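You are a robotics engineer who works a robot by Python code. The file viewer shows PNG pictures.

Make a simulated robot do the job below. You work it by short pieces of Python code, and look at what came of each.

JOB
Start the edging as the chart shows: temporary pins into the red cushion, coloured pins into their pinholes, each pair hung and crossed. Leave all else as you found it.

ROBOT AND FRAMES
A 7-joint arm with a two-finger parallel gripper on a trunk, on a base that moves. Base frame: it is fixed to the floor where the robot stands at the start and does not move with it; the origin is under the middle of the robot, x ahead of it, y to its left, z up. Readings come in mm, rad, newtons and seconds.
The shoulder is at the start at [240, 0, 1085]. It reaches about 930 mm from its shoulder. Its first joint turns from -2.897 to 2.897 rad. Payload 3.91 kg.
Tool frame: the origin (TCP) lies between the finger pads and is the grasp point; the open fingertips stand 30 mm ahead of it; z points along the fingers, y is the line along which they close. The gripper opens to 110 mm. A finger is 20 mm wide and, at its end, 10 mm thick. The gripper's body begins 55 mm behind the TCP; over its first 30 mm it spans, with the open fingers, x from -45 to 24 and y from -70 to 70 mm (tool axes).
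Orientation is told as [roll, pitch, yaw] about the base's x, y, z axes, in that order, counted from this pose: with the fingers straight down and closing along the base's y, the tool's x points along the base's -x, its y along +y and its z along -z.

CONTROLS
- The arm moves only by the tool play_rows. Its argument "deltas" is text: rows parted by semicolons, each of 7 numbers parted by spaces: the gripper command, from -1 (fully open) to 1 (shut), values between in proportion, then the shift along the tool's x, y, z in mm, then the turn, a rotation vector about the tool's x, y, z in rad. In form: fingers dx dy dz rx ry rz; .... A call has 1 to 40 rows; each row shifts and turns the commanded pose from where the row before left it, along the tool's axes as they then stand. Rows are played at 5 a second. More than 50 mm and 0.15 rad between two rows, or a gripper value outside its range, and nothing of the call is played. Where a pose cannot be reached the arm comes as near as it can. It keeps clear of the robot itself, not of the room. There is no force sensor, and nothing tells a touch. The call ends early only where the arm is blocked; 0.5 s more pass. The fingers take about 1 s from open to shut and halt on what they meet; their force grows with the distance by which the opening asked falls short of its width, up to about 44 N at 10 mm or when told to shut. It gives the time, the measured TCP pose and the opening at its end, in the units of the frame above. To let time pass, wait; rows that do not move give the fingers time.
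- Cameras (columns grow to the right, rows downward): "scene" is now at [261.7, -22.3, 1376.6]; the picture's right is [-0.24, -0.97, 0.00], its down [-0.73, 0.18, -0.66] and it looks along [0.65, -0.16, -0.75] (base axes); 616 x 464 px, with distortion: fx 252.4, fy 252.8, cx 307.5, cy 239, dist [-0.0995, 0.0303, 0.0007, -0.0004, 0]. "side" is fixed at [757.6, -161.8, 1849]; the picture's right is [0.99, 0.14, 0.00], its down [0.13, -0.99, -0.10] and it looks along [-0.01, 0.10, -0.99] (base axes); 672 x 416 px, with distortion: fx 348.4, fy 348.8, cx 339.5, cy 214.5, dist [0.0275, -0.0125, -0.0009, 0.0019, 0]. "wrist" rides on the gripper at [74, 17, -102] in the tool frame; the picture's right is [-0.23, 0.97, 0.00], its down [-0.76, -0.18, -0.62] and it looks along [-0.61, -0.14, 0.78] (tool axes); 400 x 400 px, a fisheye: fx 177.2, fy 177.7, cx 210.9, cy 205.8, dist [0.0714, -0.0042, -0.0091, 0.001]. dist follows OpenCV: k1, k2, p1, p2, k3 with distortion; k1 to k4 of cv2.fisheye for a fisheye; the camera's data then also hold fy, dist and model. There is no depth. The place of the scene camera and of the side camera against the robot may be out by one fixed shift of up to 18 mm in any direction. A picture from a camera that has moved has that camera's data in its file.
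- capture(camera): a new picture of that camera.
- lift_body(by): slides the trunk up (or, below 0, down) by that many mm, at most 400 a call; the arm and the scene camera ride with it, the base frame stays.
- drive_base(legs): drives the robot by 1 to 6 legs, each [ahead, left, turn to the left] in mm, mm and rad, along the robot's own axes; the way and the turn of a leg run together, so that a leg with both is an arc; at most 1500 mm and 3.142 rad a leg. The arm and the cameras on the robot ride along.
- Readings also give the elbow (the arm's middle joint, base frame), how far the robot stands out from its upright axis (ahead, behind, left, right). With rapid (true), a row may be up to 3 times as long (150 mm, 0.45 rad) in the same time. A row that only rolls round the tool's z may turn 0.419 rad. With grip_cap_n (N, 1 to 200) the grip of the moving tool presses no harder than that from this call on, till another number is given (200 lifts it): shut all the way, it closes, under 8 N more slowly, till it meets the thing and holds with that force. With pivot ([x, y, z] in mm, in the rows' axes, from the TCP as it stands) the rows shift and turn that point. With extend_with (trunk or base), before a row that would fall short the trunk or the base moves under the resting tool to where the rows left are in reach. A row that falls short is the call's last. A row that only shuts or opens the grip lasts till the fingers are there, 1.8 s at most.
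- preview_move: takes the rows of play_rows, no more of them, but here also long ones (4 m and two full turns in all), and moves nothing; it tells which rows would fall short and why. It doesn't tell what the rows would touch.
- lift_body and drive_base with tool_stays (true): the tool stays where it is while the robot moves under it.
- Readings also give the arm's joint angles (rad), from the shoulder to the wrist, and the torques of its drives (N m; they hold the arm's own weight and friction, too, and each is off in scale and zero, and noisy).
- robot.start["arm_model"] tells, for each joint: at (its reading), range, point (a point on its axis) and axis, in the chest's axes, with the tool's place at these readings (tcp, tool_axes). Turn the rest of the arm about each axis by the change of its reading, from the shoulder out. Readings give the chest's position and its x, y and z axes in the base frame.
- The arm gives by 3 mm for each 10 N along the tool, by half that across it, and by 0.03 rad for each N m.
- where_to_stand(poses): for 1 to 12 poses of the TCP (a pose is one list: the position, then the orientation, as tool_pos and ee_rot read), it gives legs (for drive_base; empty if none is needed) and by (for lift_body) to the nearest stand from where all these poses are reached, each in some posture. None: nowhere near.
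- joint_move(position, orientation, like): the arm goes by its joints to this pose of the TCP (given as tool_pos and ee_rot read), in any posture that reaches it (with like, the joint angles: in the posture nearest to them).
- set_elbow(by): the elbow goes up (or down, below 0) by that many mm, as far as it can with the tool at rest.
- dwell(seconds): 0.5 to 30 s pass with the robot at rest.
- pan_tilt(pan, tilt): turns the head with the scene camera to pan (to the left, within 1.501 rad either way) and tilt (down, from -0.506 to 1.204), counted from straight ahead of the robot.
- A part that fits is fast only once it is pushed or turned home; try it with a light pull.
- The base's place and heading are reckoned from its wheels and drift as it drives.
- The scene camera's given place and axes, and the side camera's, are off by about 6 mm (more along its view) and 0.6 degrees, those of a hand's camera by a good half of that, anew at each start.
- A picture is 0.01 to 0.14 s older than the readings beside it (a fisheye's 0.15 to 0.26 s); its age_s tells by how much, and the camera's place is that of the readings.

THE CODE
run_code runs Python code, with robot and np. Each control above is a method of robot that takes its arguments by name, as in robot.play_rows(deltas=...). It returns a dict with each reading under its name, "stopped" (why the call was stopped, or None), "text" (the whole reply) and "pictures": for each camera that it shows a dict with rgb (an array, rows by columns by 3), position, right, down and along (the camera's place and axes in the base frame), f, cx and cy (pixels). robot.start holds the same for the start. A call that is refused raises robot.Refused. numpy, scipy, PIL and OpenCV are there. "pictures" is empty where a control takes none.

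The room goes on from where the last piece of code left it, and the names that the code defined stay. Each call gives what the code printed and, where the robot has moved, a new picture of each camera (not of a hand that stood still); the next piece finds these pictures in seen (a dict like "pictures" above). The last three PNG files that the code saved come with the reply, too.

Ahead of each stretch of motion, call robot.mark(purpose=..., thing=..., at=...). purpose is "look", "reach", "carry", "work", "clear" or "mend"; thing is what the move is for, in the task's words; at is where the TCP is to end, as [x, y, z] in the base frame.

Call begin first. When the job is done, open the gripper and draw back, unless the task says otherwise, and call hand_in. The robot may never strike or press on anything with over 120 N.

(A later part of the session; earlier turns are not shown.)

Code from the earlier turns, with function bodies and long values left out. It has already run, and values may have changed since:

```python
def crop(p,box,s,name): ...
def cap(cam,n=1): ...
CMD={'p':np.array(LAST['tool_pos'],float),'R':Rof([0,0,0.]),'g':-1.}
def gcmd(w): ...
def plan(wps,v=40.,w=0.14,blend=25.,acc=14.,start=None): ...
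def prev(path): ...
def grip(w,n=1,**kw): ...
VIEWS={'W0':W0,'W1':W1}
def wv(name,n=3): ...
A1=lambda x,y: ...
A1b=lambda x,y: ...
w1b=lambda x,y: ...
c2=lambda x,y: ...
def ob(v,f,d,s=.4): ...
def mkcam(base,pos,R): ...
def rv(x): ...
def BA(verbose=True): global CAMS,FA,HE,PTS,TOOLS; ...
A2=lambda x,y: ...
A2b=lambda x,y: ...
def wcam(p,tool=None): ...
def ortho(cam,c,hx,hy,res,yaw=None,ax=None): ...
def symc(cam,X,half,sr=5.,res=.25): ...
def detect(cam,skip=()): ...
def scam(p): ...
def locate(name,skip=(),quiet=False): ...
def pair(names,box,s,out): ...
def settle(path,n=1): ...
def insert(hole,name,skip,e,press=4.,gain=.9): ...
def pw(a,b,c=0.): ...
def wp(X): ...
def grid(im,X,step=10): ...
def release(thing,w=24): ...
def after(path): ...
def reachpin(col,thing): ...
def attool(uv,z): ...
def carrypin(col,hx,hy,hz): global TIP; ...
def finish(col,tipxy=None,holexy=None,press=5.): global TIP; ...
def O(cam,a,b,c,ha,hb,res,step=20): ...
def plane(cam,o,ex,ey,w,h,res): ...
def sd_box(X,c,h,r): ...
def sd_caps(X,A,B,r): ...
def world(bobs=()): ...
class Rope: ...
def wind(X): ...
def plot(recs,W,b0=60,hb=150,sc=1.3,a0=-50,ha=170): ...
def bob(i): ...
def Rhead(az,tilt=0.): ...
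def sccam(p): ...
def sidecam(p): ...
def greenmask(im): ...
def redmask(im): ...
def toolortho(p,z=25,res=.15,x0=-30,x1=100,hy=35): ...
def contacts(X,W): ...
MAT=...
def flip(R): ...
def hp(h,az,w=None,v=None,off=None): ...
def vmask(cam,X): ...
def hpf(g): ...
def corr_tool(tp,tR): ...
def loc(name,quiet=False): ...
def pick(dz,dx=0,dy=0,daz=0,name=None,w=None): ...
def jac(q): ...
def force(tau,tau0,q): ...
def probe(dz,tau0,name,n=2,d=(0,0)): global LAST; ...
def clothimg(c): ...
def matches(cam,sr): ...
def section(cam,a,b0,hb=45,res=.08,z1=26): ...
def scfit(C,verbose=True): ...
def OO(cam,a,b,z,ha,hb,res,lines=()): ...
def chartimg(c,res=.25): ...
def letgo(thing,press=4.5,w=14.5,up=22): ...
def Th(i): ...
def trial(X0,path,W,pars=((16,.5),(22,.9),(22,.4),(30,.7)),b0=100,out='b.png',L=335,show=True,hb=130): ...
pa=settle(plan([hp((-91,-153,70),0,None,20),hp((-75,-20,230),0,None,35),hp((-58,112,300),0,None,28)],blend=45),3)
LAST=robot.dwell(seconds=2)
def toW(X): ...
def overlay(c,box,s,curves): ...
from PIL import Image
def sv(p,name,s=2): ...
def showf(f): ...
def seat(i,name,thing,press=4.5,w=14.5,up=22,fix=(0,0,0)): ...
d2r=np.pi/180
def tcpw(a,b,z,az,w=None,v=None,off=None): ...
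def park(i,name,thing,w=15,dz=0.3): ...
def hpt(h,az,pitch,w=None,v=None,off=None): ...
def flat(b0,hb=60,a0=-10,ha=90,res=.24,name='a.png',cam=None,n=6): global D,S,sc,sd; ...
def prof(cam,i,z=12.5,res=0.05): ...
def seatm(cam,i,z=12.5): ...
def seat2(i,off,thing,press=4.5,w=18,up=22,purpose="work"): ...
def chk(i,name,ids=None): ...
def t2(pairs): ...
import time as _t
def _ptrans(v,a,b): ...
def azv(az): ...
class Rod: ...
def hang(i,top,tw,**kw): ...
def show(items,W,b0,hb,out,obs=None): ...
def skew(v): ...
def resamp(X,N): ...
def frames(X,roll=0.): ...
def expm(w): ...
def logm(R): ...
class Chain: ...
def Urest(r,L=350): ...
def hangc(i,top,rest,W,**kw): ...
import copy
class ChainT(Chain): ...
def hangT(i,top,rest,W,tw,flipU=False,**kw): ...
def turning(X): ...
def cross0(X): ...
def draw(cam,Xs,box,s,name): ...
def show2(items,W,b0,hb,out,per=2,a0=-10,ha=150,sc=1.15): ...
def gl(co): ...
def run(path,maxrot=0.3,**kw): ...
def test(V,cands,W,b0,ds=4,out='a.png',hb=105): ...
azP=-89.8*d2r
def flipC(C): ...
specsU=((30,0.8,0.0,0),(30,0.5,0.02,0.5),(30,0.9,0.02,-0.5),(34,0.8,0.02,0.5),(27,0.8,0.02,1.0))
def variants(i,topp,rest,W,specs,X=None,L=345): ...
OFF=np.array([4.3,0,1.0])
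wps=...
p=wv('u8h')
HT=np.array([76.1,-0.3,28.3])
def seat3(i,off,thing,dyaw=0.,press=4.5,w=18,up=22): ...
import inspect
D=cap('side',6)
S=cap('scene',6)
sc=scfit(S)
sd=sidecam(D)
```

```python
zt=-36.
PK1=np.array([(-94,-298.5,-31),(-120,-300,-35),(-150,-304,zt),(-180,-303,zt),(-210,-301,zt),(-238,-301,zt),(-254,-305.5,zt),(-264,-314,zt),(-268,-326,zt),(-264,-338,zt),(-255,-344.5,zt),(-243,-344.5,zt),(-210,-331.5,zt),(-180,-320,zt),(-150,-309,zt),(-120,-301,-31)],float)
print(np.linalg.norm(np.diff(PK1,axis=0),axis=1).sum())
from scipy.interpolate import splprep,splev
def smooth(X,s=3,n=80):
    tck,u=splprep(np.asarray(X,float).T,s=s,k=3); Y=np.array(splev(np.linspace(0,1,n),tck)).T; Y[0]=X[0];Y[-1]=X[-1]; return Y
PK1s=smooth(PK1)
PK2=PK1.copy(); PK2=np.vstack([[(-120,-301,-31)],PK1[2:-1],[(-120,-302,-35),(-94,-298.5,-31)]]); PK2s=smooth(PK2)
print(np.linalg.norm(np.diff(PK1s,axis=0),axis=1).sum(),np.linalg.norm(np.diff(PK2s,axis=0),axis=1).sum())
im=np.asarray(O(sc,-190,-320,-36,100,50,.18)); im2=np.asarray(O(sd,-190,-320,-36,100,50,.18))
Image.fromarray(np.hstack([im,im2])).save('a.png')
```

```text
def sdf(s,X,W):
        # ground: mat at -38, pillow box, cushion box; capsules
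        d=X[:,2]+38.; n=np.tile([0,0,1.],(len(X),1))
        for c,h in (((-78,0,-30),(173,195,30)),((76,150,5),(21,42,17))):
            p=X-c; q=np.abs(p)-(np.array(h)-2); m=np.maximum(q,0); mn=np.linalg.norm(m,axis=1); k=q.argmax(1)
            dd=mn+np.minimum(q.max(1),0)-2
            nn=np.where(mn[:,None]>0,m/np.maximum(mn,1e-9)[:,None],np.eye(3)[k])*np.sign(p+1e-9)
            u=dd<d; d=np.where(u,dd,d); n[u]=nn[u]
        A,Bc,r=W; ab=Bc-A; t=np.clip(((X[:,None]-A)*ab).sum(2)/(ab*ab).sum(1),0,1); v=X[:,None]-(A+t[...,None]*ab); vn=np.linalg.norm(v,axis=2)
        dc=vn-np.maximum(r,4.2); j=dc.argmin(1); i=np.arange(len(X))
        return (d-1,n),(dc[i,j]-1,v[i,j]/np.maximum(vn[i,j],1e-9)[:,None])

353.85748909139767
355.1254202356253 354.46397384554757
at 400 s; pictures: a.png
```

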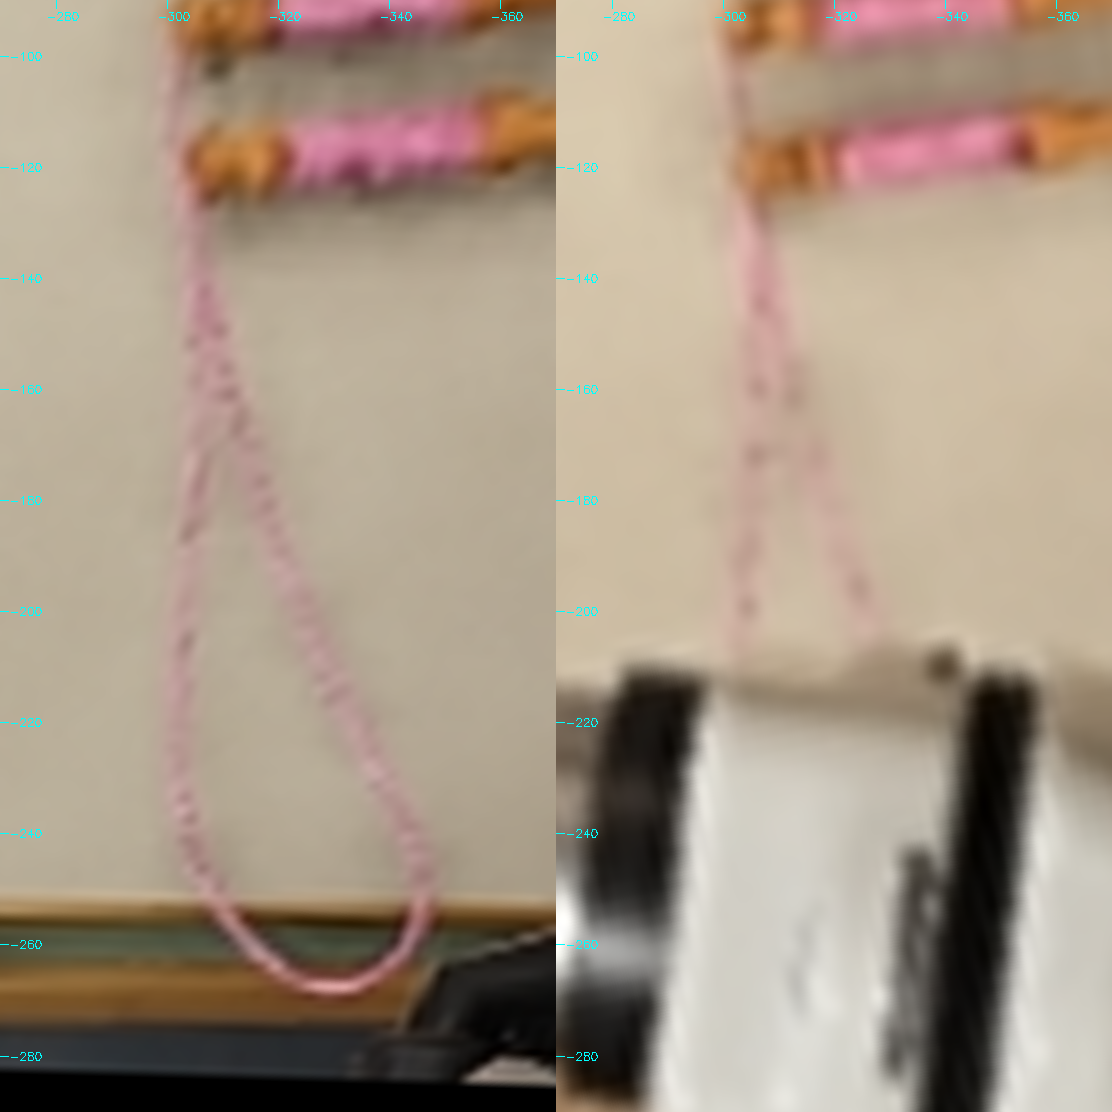

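```python
PP1=((-94,-299,-31),(-81,-435,-31)); PP2=((-120,-301,-31),(-107,-437,-31))
def mk(X,ell,mu,ke=0.0,L=348):
    C=ChainT(X,X,ke=ke,ell=ell,mu=mu,L=L); C.tau=np.zeros(2); return C
Wb1=world([bob(7),bob(8),bob(10),PP2]); Wb2=world([bob(7),bob(8),bob(10),PP1])
cB={'fwd':[(-90,-295,10),(-30,-255,80),(25,-205,90),(-30,-165,70),(-80,-154,45),(-91.6,-154,32),(-91.6,-153.7,12.5)],
    'fwd2':[(-85,-295,10),(0,-280,70),(60,-250,80),(30,-200,70),(-50,-160,55),(-91.6,-154,32),(-91.6,-153.7,12.5)],
    'high':[(-90,-295,10),(-50,-260,130),(-25,-215,190),(-50,-165,110),(-91.6,-154,32),(-91.6,-153.7,12.5)],
    'dir':[(-90,-295,10),(-70,-230,70),(-80,-160,50),(-91.6,-154,32),(-91.6,-153.7,12.5)]}
t0=_t.time(); items=[]; finB={}
for nm,pp in cB.items():
    for lab,X,W in (('P1 nc',PK1s[::-1],Wb1),('P1 x',PK2s,Wb1),('P2 nc',PK1s,Wb2),('P2 x',PK2s[::-1],Wb2)):
        C=mk(X,30,0.8); C.move([tuple(X[-1])],W); rec=[C.X.copy()]; C.move(pp,W,rec=rec,ds=4); finB[nm,lab]=C
        items.append((f'{nm} {lab} t{turning(C.X):.0f} z{C.X[6:-8,2].max():.0f}',rec))
print(_t.time()-t0)
show2(items,Wb1,-250,130,'a.png',per=4,a0=-100,ha=180,sc=.95)
```

```text
24.60670757293701
at 400 s; pictures: a.png
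```

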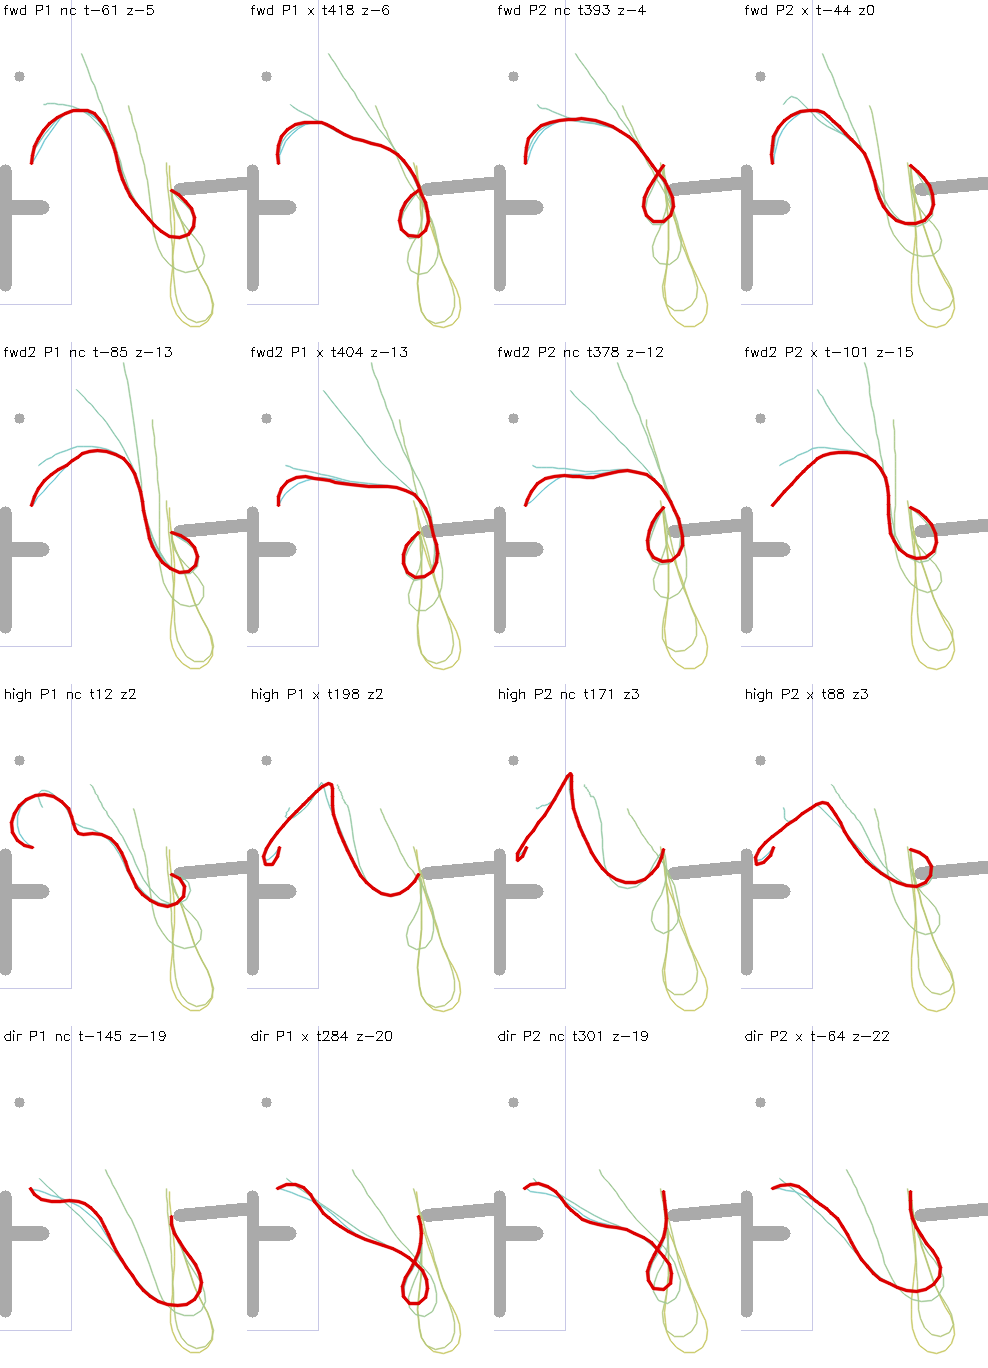

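```python
pB=[(-90,-295,10),(-55,-245,70),(-35,-190,72),(-75,-156,48),(-91.6,-154,32),(-91.6,-153.7,12.5)]
WA=world([bob(7),bob(8),bob(10),bob(11)])
t0=_t.time(); items=[]; VB=[]
for lab,X in (('nc',PK1s[::-1]),('x',PK2s)):
    for ell,mu in ((30,.8),(27,.6),(34,.9)):
        C=mk(X,ell,mu,L=345); C.move([tuple(X[-1])],Wb1); rec=[C.X.copy()]; C.move(pB,Wb1,rec=rec,ds=4)
        items.append((f'{lab} {ell} t{turning(C.X):.0f}',rec))
        C=flipC(C); C.tau=np.zeros(2); rec=[C.X.copy()]
        C.move([(-118,-298,10),(-95,-255,150),(-55,-195,285)],WA,rec=rec,ds=4); VB.append(C)
        items.append((f'{lab} {ell} top t{turning(C.X):.0f}',rec))
print(_t.time()-t0)
show2(items,WA,-230,130,'a.png',per=4,a0=-100,ha=180,sc=.95)
cA={'shift':[(25,-166,275),(70,-161,225),(62,-154,182),(25,-118,165),(-15,-108,135),(-40,-110,88),(-68,-102,49),(-91.6,-98,32),(-91.6,-97.7,12.5)],
    'r':[(25,-180,275),(70,-172,225),(62,-160,182),(25,-122,165),(-15,-110,135),(-40,-108,88),(-68,-101,49),(-91.6,-98,32),(-91.6,-97.7,12.5)]}
items=[]
for nm,pp in cA.items():
    for C in VB:
        C=copy.deepcopy(C); rec=[C.X.copy()]; C.move(pp,WA,rec=rec,ds=4)
        items.append((f'{nm} t{turning(C.X):.0f} z{C.X[6:-8,2].max():.0f} {cross0(C.X)}',rec))
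print(_t.time()-t0)
show2(items,WA,-135,90,'b.png',per=6,a0=-10,ha=130,sc=1.2)
```

```text
14.179917573928833
34.185423135757446
at 400 s; pictures: a.png, b.png
```

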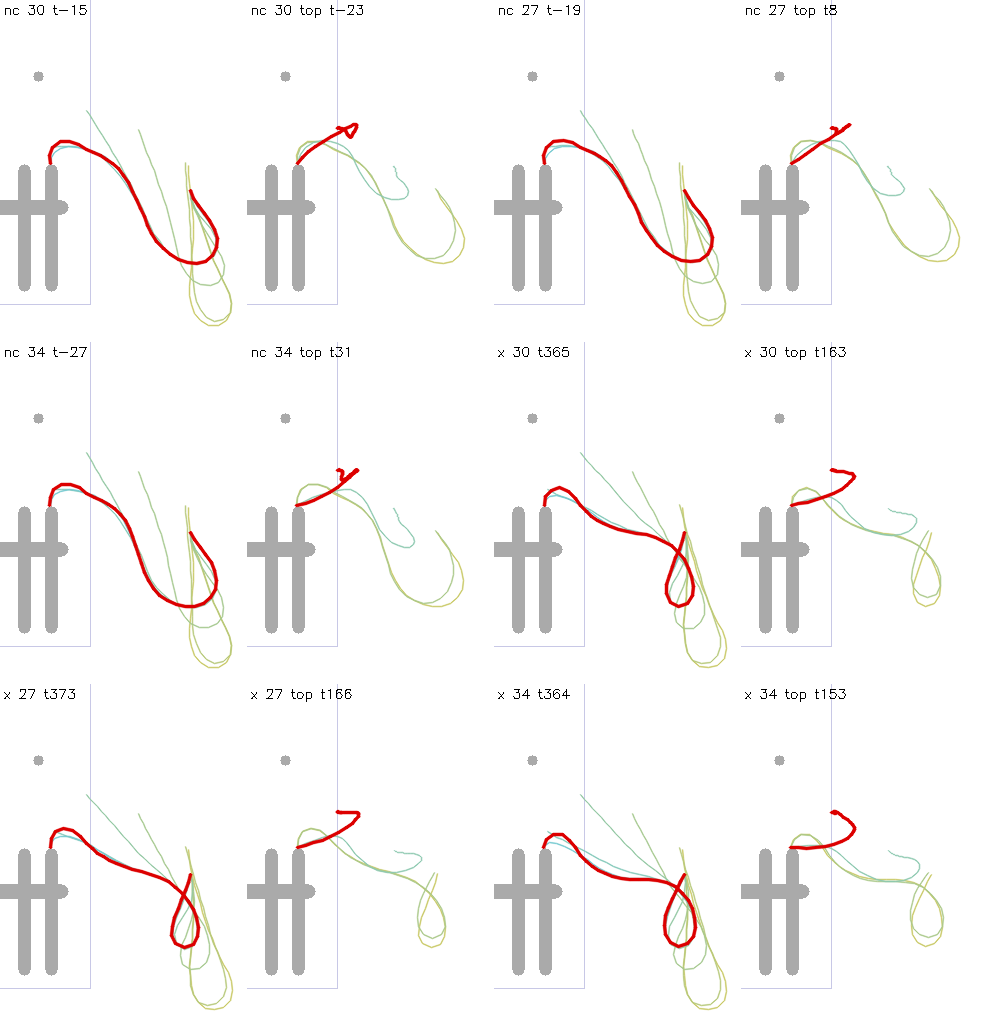

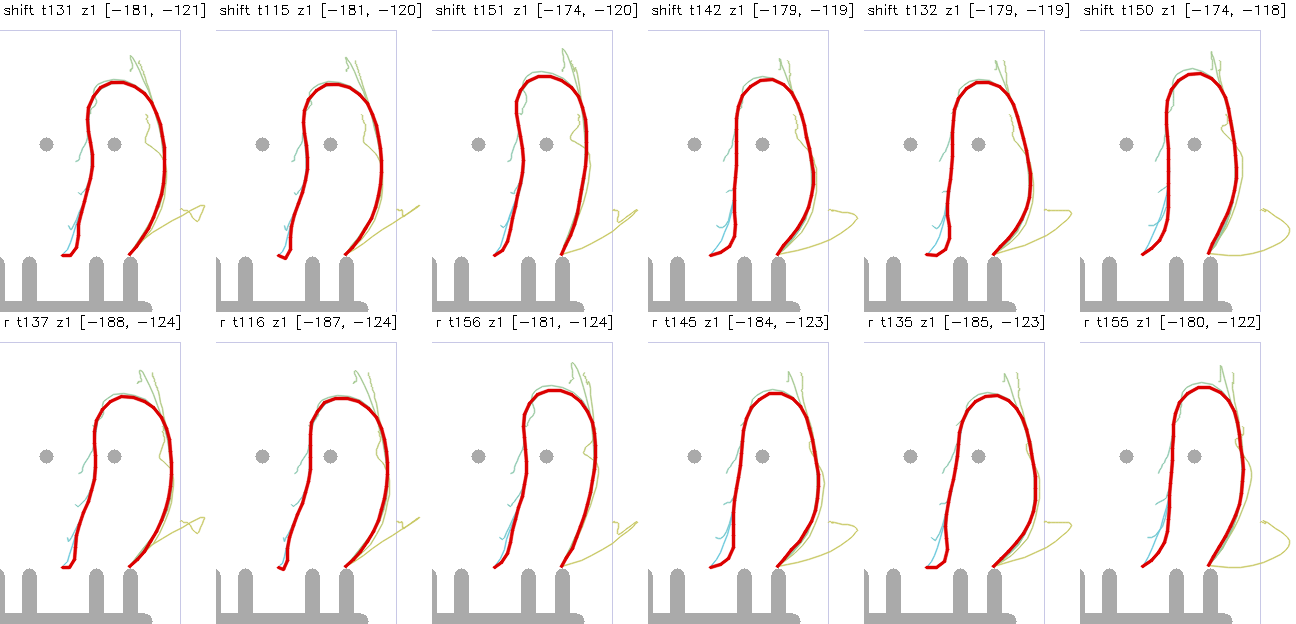

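```python
azP=d2r(95.4)
gp=np.array([-94,-299.])-76*np.array([np.cos(azP),np.sin(azP)])
print(gp)
wps=[tcpw(-166,-78,84,0,18,30),tcpw(-128,-240,88,d2r(52),16,48),tcpw(gp[0]-2,gp[1]+10,62,azP,15,45),tcpw(gp[0],gp[1],26,azP,15,22)]
pa=settle(plan(wps,v=45,blend=30))
prev(pa); print(len(pa))
robot.mark(purpose="reach",thing="first pink bobbin",at=list(pw(gp[0],gp[1],-4)))
run(pa,maxrot=1.8)
p=wv('pk1h'); print(wp(np.array(LAST['tool_pos'])))
Image.fromarray(toolortho(p,55.5,.16,-70,110,50)).save('a.png')
```

```text
Traceback (most recent call last):
  File "code182", line 1, in <module>
    azP=d2r(95.4)
TypeError: 'float' object is not callable
at 400 s; pictures: none, as the robot has not moved
```

```python
azP=95.4*d2r
gp=np.array([-94,-299.])-76*np.array([np.cos(azP),np.sin(azP)])
print(gp,azP)
wps=[tcpw(-166,-78,84,0,18,30),tcpw(-128,-240,88,52*d2r,16,48),tcpw(gp[0]-2,gp[1]+10,62,azP,15,45),tcpw(gp[0],gp[1],26,azP,15,22)]
pa=settle(plan(wps,v=45,blend=30))
prev(pa); print(len(pa))
for q in pa: print(np.round(wp(q[0]),1),round(q[2],2))
```

```text
[ -86.85 -374.66] 1.6650441064025905
every row is in reach
18
[-172.3  -72.    66.8] 0.67
[-169.6  -81.6   81.5] 0.67
[-165.5  -98.6   83.5] 0.68
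[-159.8 -122.8   84.1] 0.68
[-154.  -147.7   84.7] 0.69
[-148.2 -172.6   85.3] 0.69
[-142.3 -197.4   85.9] 0.7
[-136.4 -222.3   86.3] 0.71
[-130.  -246.3   84.7] 0.71
[-123.1 -269.5   80.9] 0.71
[-115.9 -292.4   76.1] 0.72
[-108.7 -315.4   71.3] 0.72
[-101.5 -338.3   66.5] 0.72
[ -95.8 -356.4   61.7] 0.73
[ -92.7 -367.3   50.4] 0.73
[ -91.5 -373.    31.7] 0.73
[ -91.1 -374.8   25. ] 0.73
[ -91.1 -374.8   25. ] 0.73
at 400 s; pictures: scene, wrist, side
```

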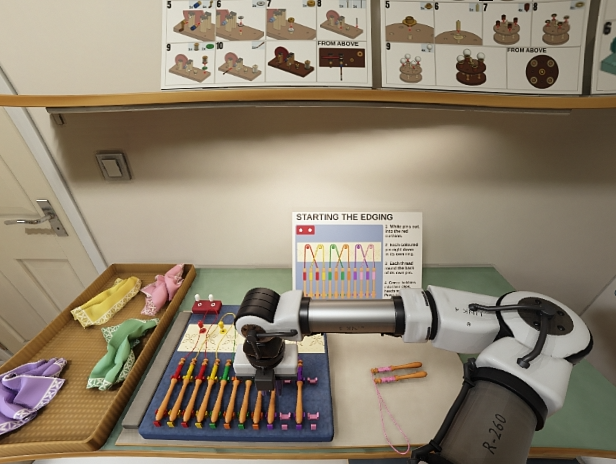

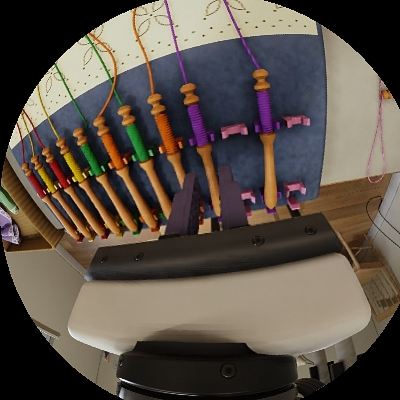

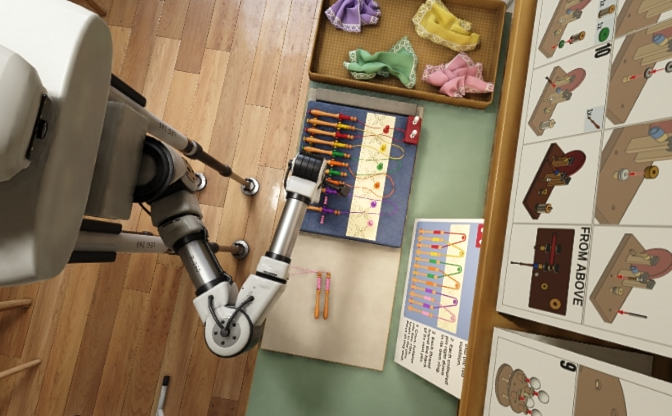

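```python
robot.mark(purpose="reach",thing="first pink bobbin",at=list(pw(gp[0],gp[1],-4)))
run(pa,maxrot=1.8)
p=wv('pk1h'); print(wp(np.array(LAST['tool_pos'])))
Image.fromarray(toolortho(p,55.5,.16,-70,110,50)).save('a.png')
crop(p,(0,0,400,400),2.5,'b.png')
```

```text
t 403.7 rows 18 cmd [ 738.09 -298.39  859.05] err [-2.89  1.59  2.85] rot err(mrad) [-2.21  3.89 -1.36] grip 15.9 q [1.562, 1.552, -1.599, 1.984, -1.6, 1.557, -1.204] tau [0.28, 13.24, 9.44, 0.12, -0.11, -0.1, 0.03] stop None
[ -94.09 -373.35   27.85]
at 404 s; pictures: scene, wrist, side, a.png, b.png
```

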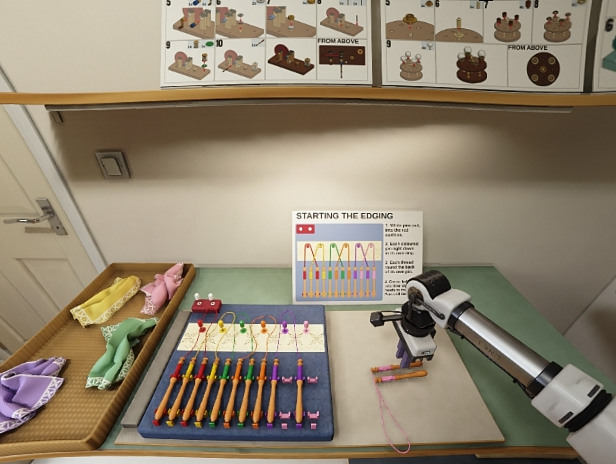

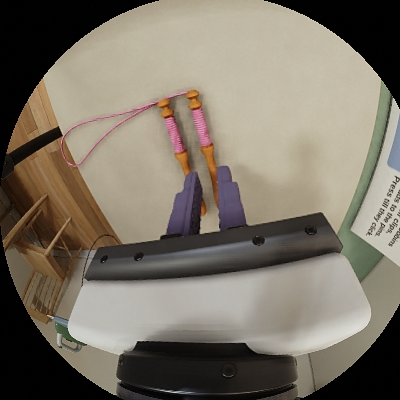

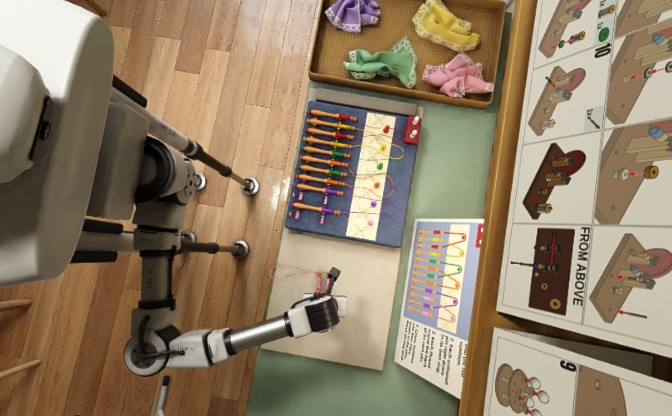

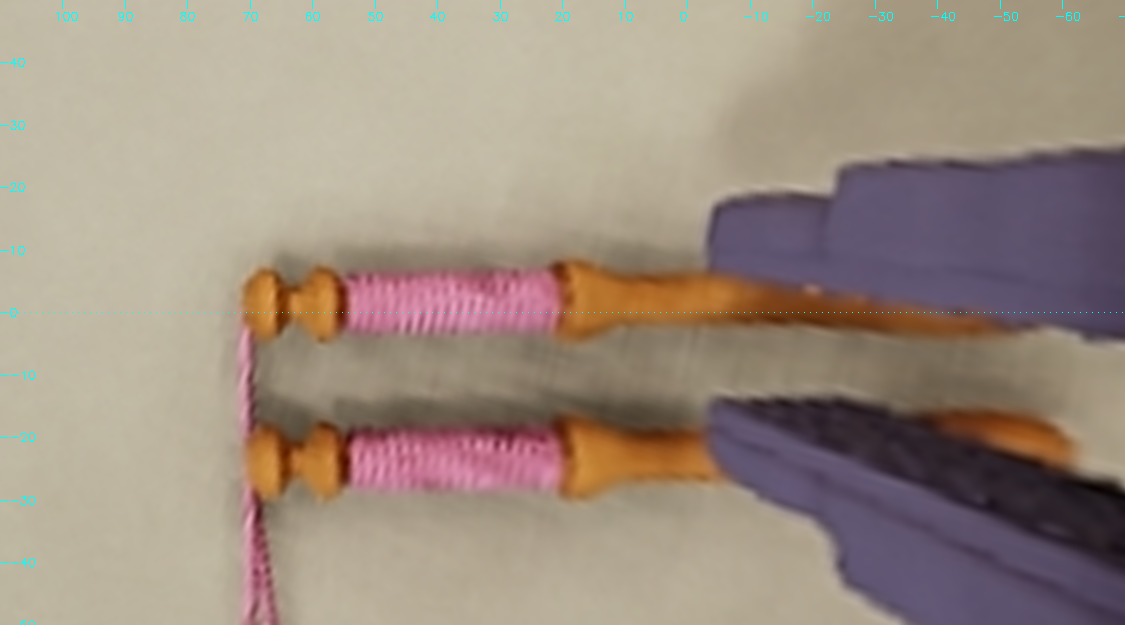

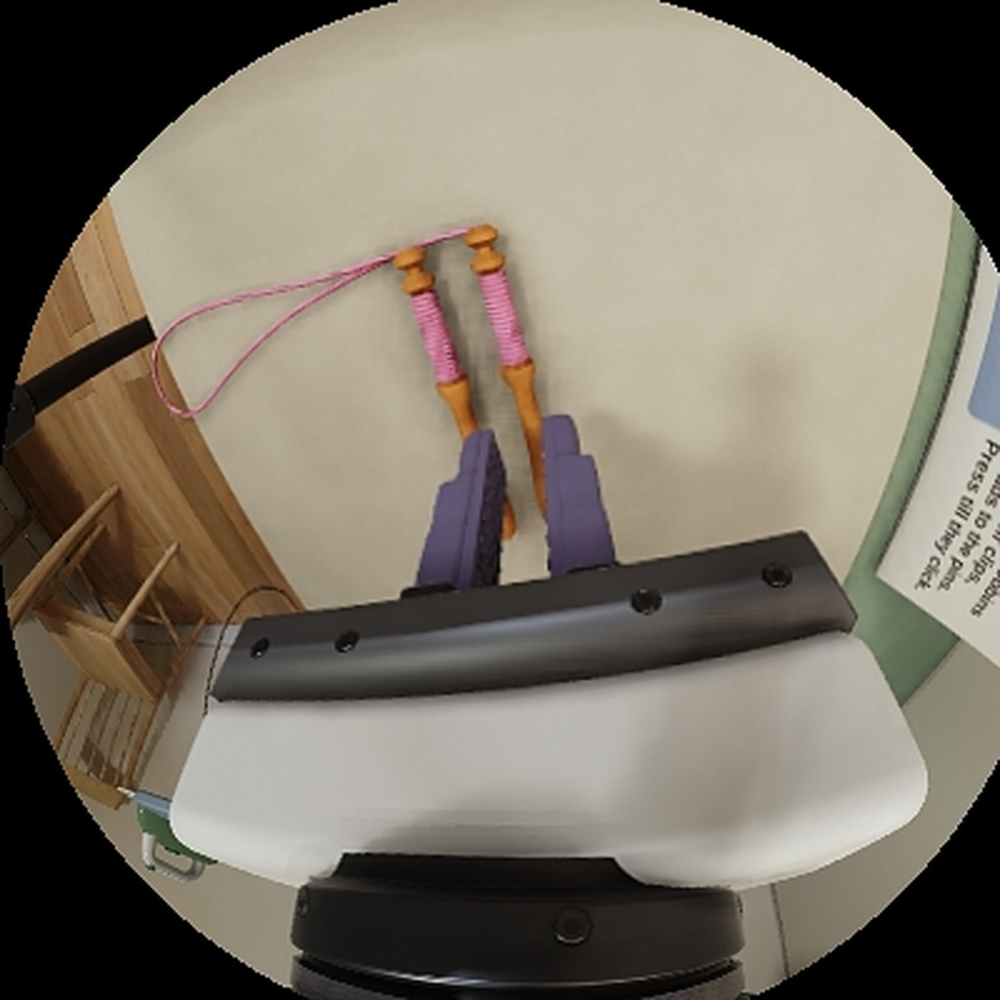

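```python
pick(31.3,dx=-5,dy=1.4,name='pk1g',w=15)
print(wp(np.array(LAST['tool_pos'])))
```

```text
t 405.9 rows 6 cmd [ 739.76 -303.31  827.75] err [-2.16  2.51  2.95] rot err(mrad) [-2.21  3.89 -1.36] grip 8.1 q [1.557, 1.517, -1.66, 1.958, -1.656, 1.513, -1.218] tau [0.09, 13.65, 9.32, 0.21, -0.03, 0.01, -0.01] stop None
[ -91.54 -377.26   -3.35]
at 406 s; pictures: scene, wrist, side, a.png
```

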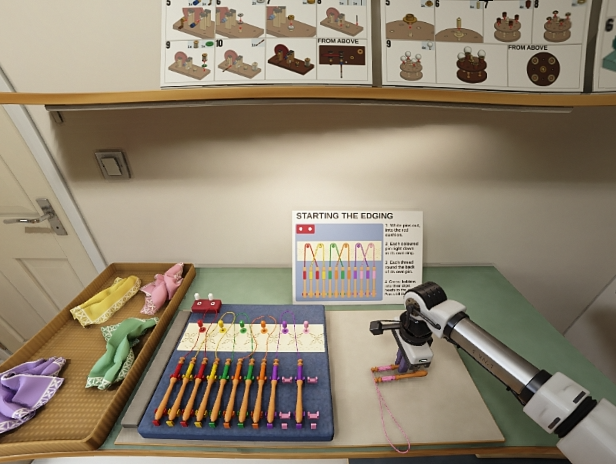

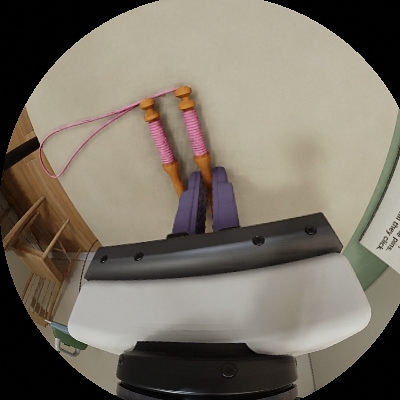

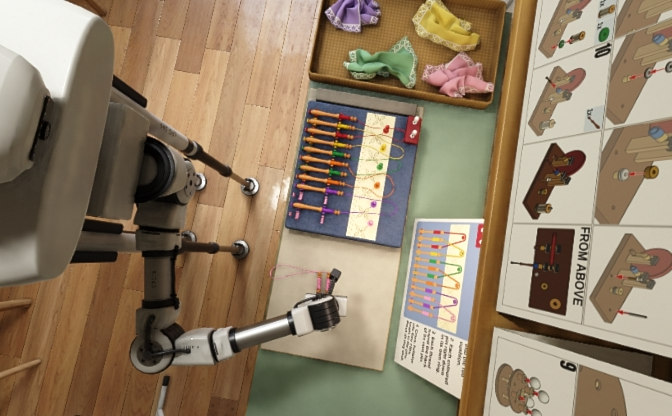

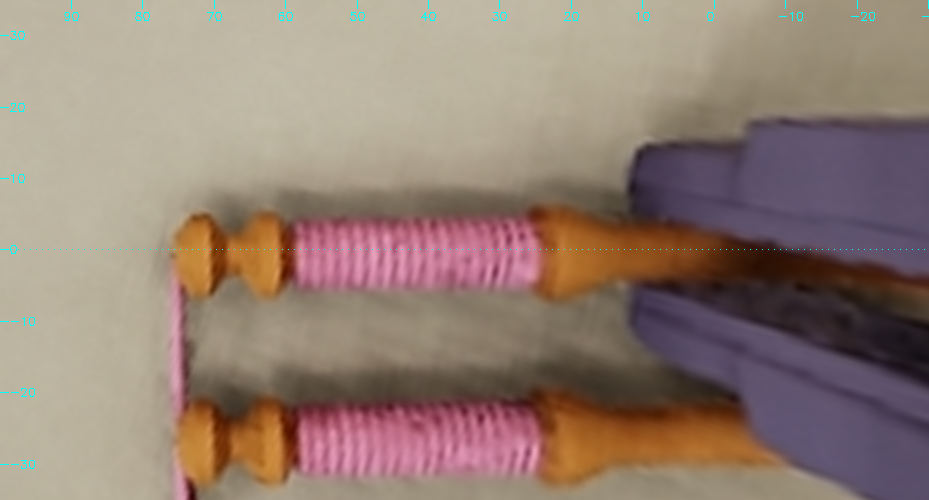

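```python
HT=np.array([75.6,-0.5,28.3])
c=CMD['p'].copy(); Rc=CMD['R'].copy()
wps=[(c+[2,3,38],Rc,None,30),hp((-55,-245,70),64*d2r,None,42),hp((-35,-190,72),28*d2r,None,36),hp((-72,-157,50),3*d2r,None,26,off=np.array([5,-.5,1.5])),hp(Th(11)+[0,0,20],0,None,16,off=np.array([5,-.5,1.5]))]
pa=settle(plan(wps,v=40,blend=22)); print(len(pa))
for q in pa: print(np.round(wp(q[0]+q[1]@HT+OFF),1),round(q[2],2))
robot.mark(purpose="carry",thing="first pink bobbin to its clip",at=list(pw(*Th(11))-Rhead(0)@HT))
run(pa,maxrot=1.8)
p=wv('pk1c'); cam,(tp,tR)=loc('pk1c')
print('head',wp(tp+tR@HT),'target',Th(11))
Image.fromarray(toolortho(p,24.5,.14)).save('a.png'); crop(p,(0,0,400,400),2.5,'b.png')
```

```text
18
[ -92.3 -303.8  -27. ] 1.0
[ -91.3 -301.9   -7.3] 1.0
[ -86.2 -292.7   12.4] 1.0
[ -77.1 -277.8   28.6] 1.0
[ -68.1 -263.9   44.9] 1.0
[ -59.6 -250.9   60.5] 1.0
[ -52.6 -238.2   68.7] 1.0
[ -46.7 -225.6   70.6] 1.0
[ -41.9 -213.4   71.1] 1.0
[ -38.1 -202.2   71.5] 1.0
[ -36.9 -192.9   70.9] 1.0
[ -42.3 -182.2   66.9] 1.0
[ -53.2 -171.9   60.1] 1.0
[ -65.4 -161.9   53.3] 1.0
[ -76.6 -156.4   45.8] 1.0
[ -87.6 -154.    36.2] 1.0
[ -92.3 -153.2   32. ] 1.0
[ -92.3 -153.2   32. ] 1.0
t 409.7 rows 18 cmd [665.72 -74.46 893.35] err [-3.62  0.66  2.65] rot err(mrad) [-1.96  1.08 -2.49] grip 7.9 q [1.299, 1.686, -1.569, 2.456, -1.497, 1.485, 1.194] tau [0.49, 9.95, 7.49, -0.93, 0.01, -0.05, -0.05] stop None
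pk1c n 9 corr [ 1.88  0.97 -0.58  1.82  1.42 -2.74] rms 0.16 tcp(pillow) [-167.52 -154.06   61.36] rot-cmd [-0.14  2.51 -5.22] act-cmd [ 4.69 -0.35  2.06]
head [ -91.99 -153.96   32.88] target [ -91.6 -153.7   12.5]
at 410 s; pictures: scene, wrist, side, a.png, b.png
```

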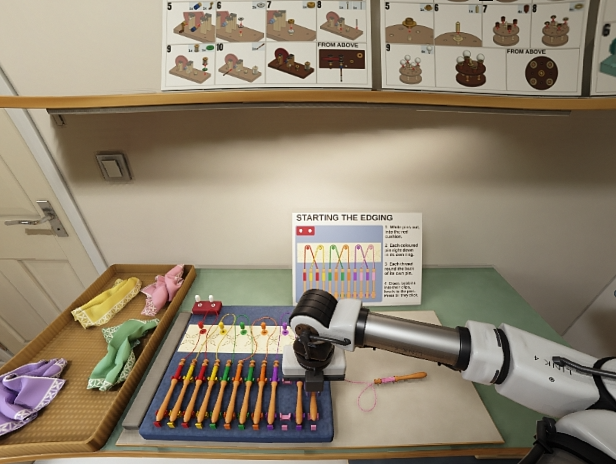

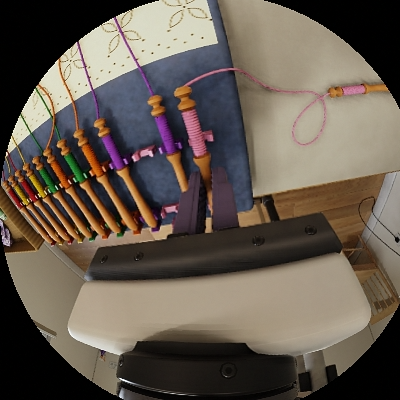

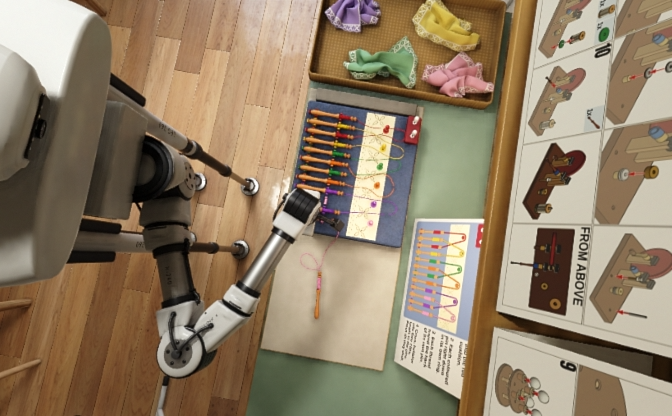

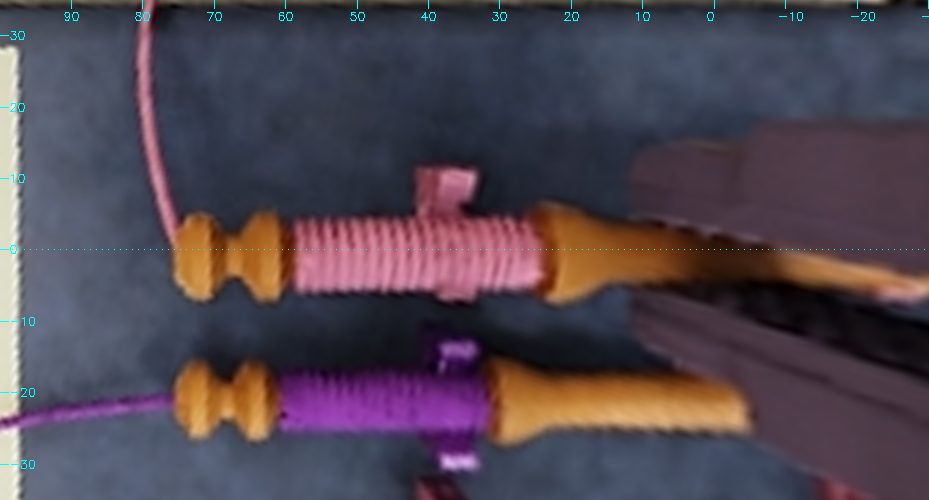

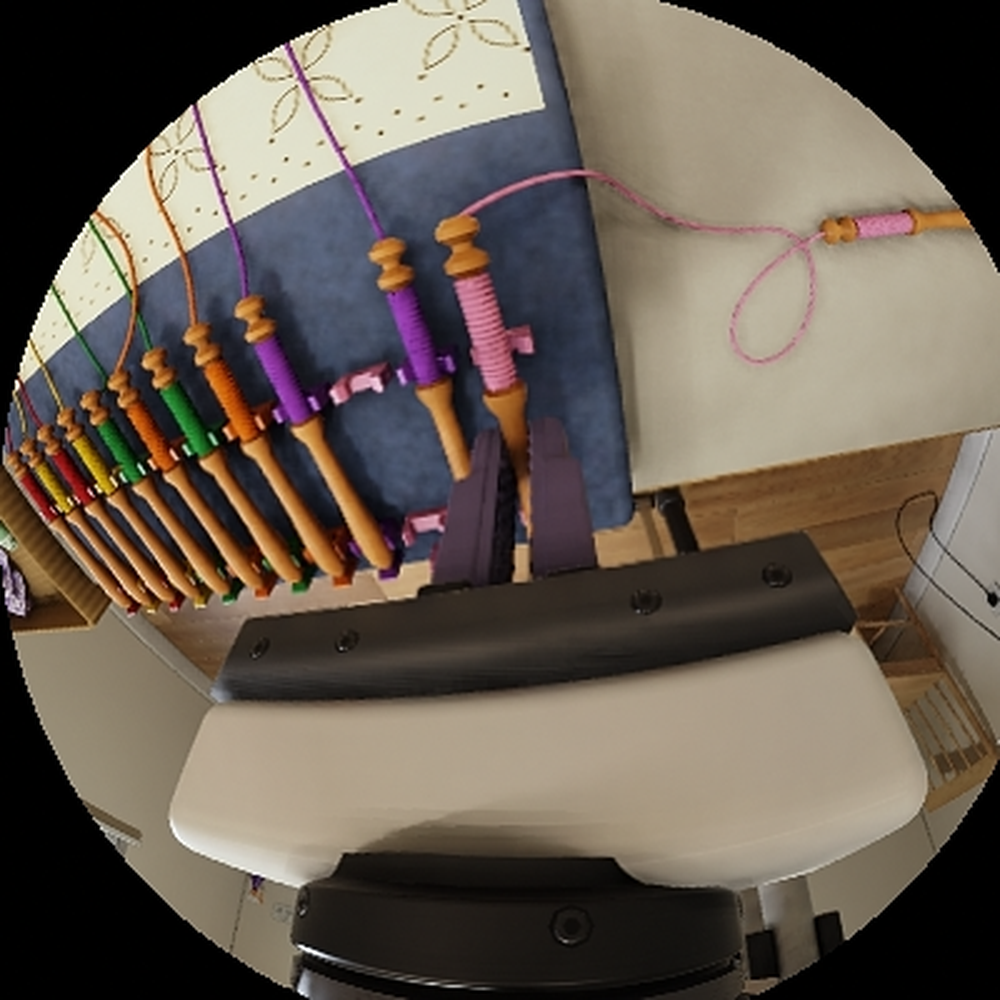

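```python
seat2(11,(4.7,-0.5,1.9),"first pink bobbin")
cam=chk(11,'pk1s',[9+1,11])
crop(VIEWS['pk1s'],(0,0,400,400),2.5,'b.png')
```

```text
shift [  0.3   0.  -20.4]
t 411.1 rows 5 cmd [666.02 -74.46 868.45] err [-2.92  0.56  6.35] rot err(mrad) [-6.12 -2.75 -4.5 ] grip 7.9 q [1.29, 1.662, -1.627, 2.456, -1.56, 1.47, 1.204] tau [-0.44, 8.12, 2.88, 2.15, 1.07, -0.34, -0.05] stop None
t 412.6 rows 5 cmd [666.02 -74.46 894.95] err [-3.42  1.16  1.55] rot err(mrad) [-6.12 -2.75 -4.5 ] grip 17.8 q [1.292, 1.688, -1.56, 2.454, -1.492, 1.491, 1.201] tau [-0.37, 10.83, 7.66, -1.18, 0.01, 0.05, -0.06] stop None
pk1s n 7 corr [ 1.34  2.12 -1.68  0.53  1.11 -3.7 ] rms 0.16 tcp(pillow) [-167.62 -152.43   60.78] rot-cmd [-5.6  -1.63 -8.19] act-cmd [ 4.35  1.29 -0.12]
10 {'groove': -100.12, 'head_b': -0.08, 'body_b': 0.2}
11 {'groove': -100.13, 'head_b': 0.54, 'body_b': 0.88}
at 413 s; pictures: scene, wrist, side, a.png, b.png
```

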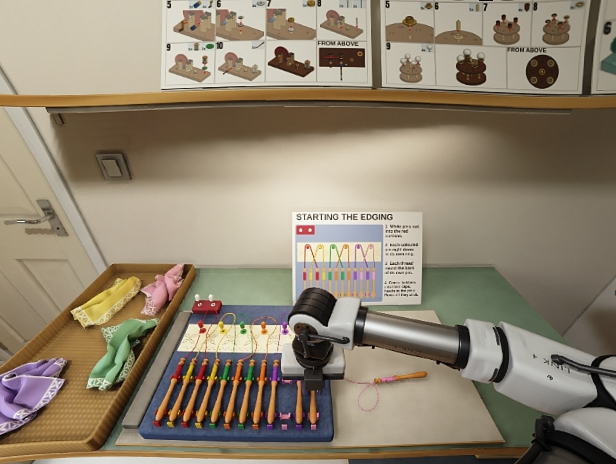

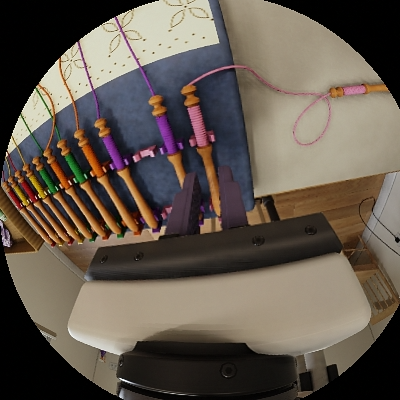

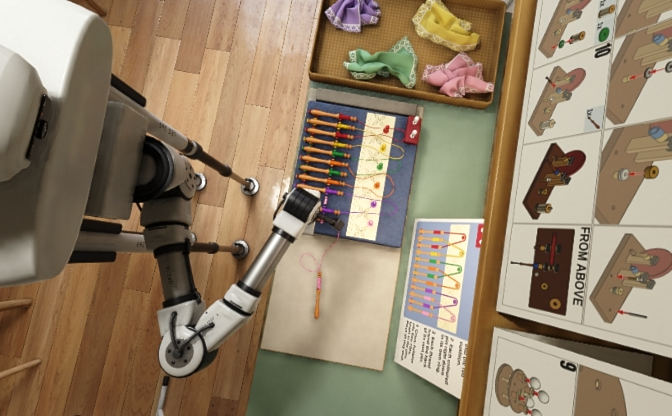

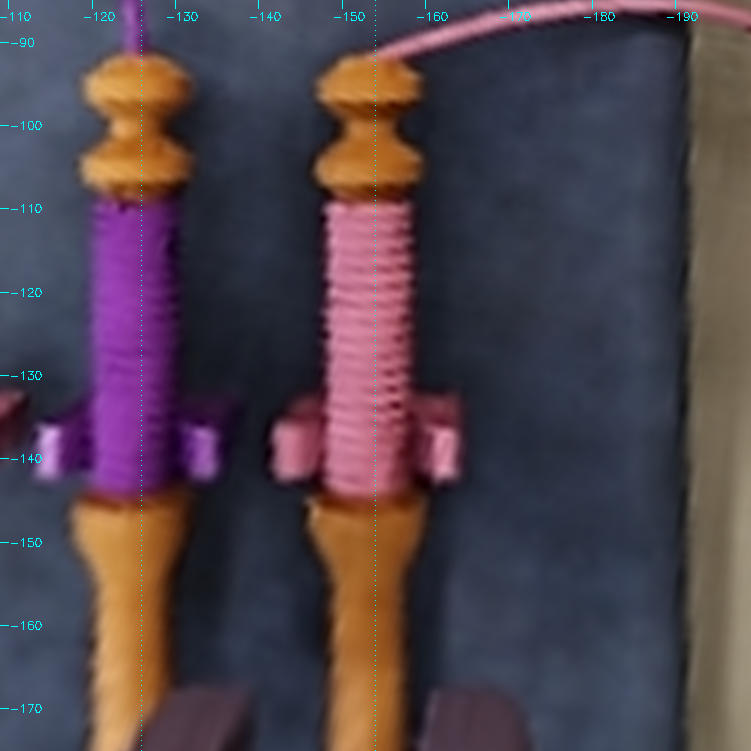

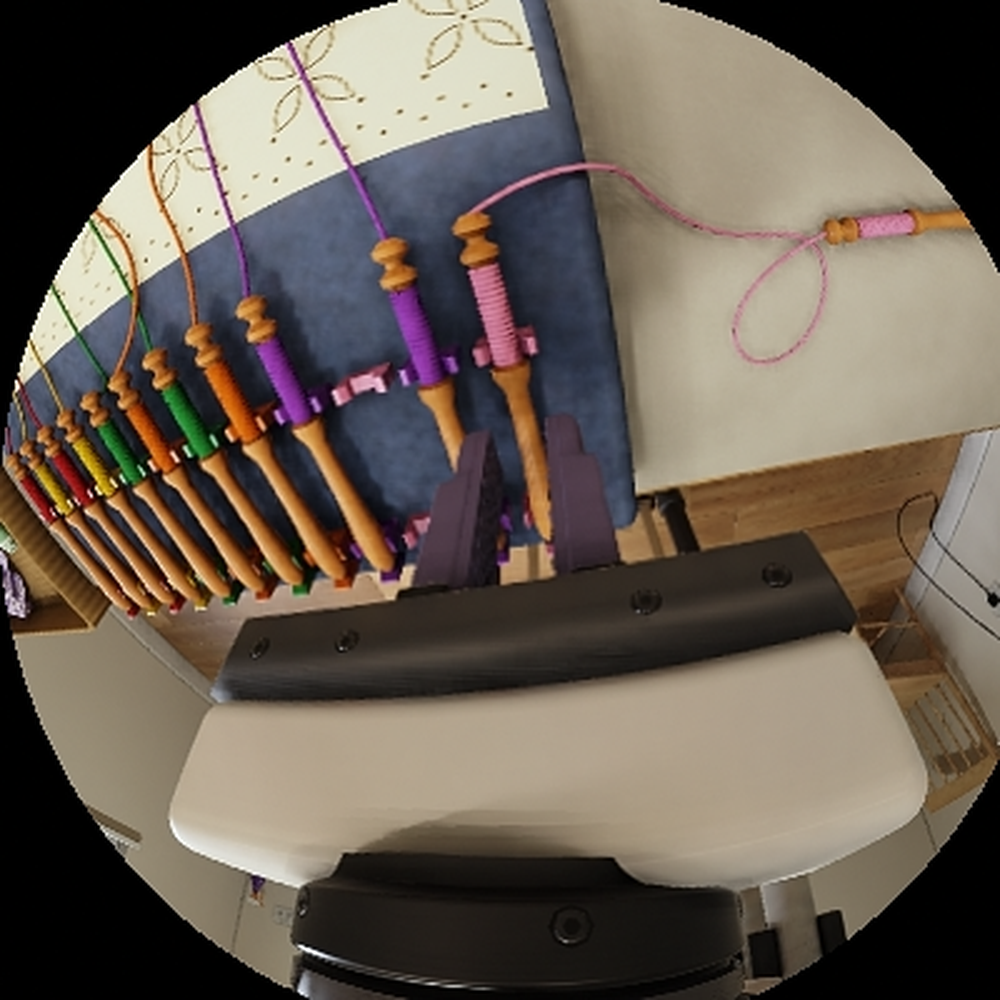

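```python
D=cap('side',6); S=cap('scene',6); sc=scfit(S); sd=sidecam(D)
Image.fromarray(np.vstack([np.asarray(O(c,-130,-300,-31,75,160,.32)) for c in (cam,sc,sd)])).save('a.png')
```

```text
at 413 s; pictures: a.png
```

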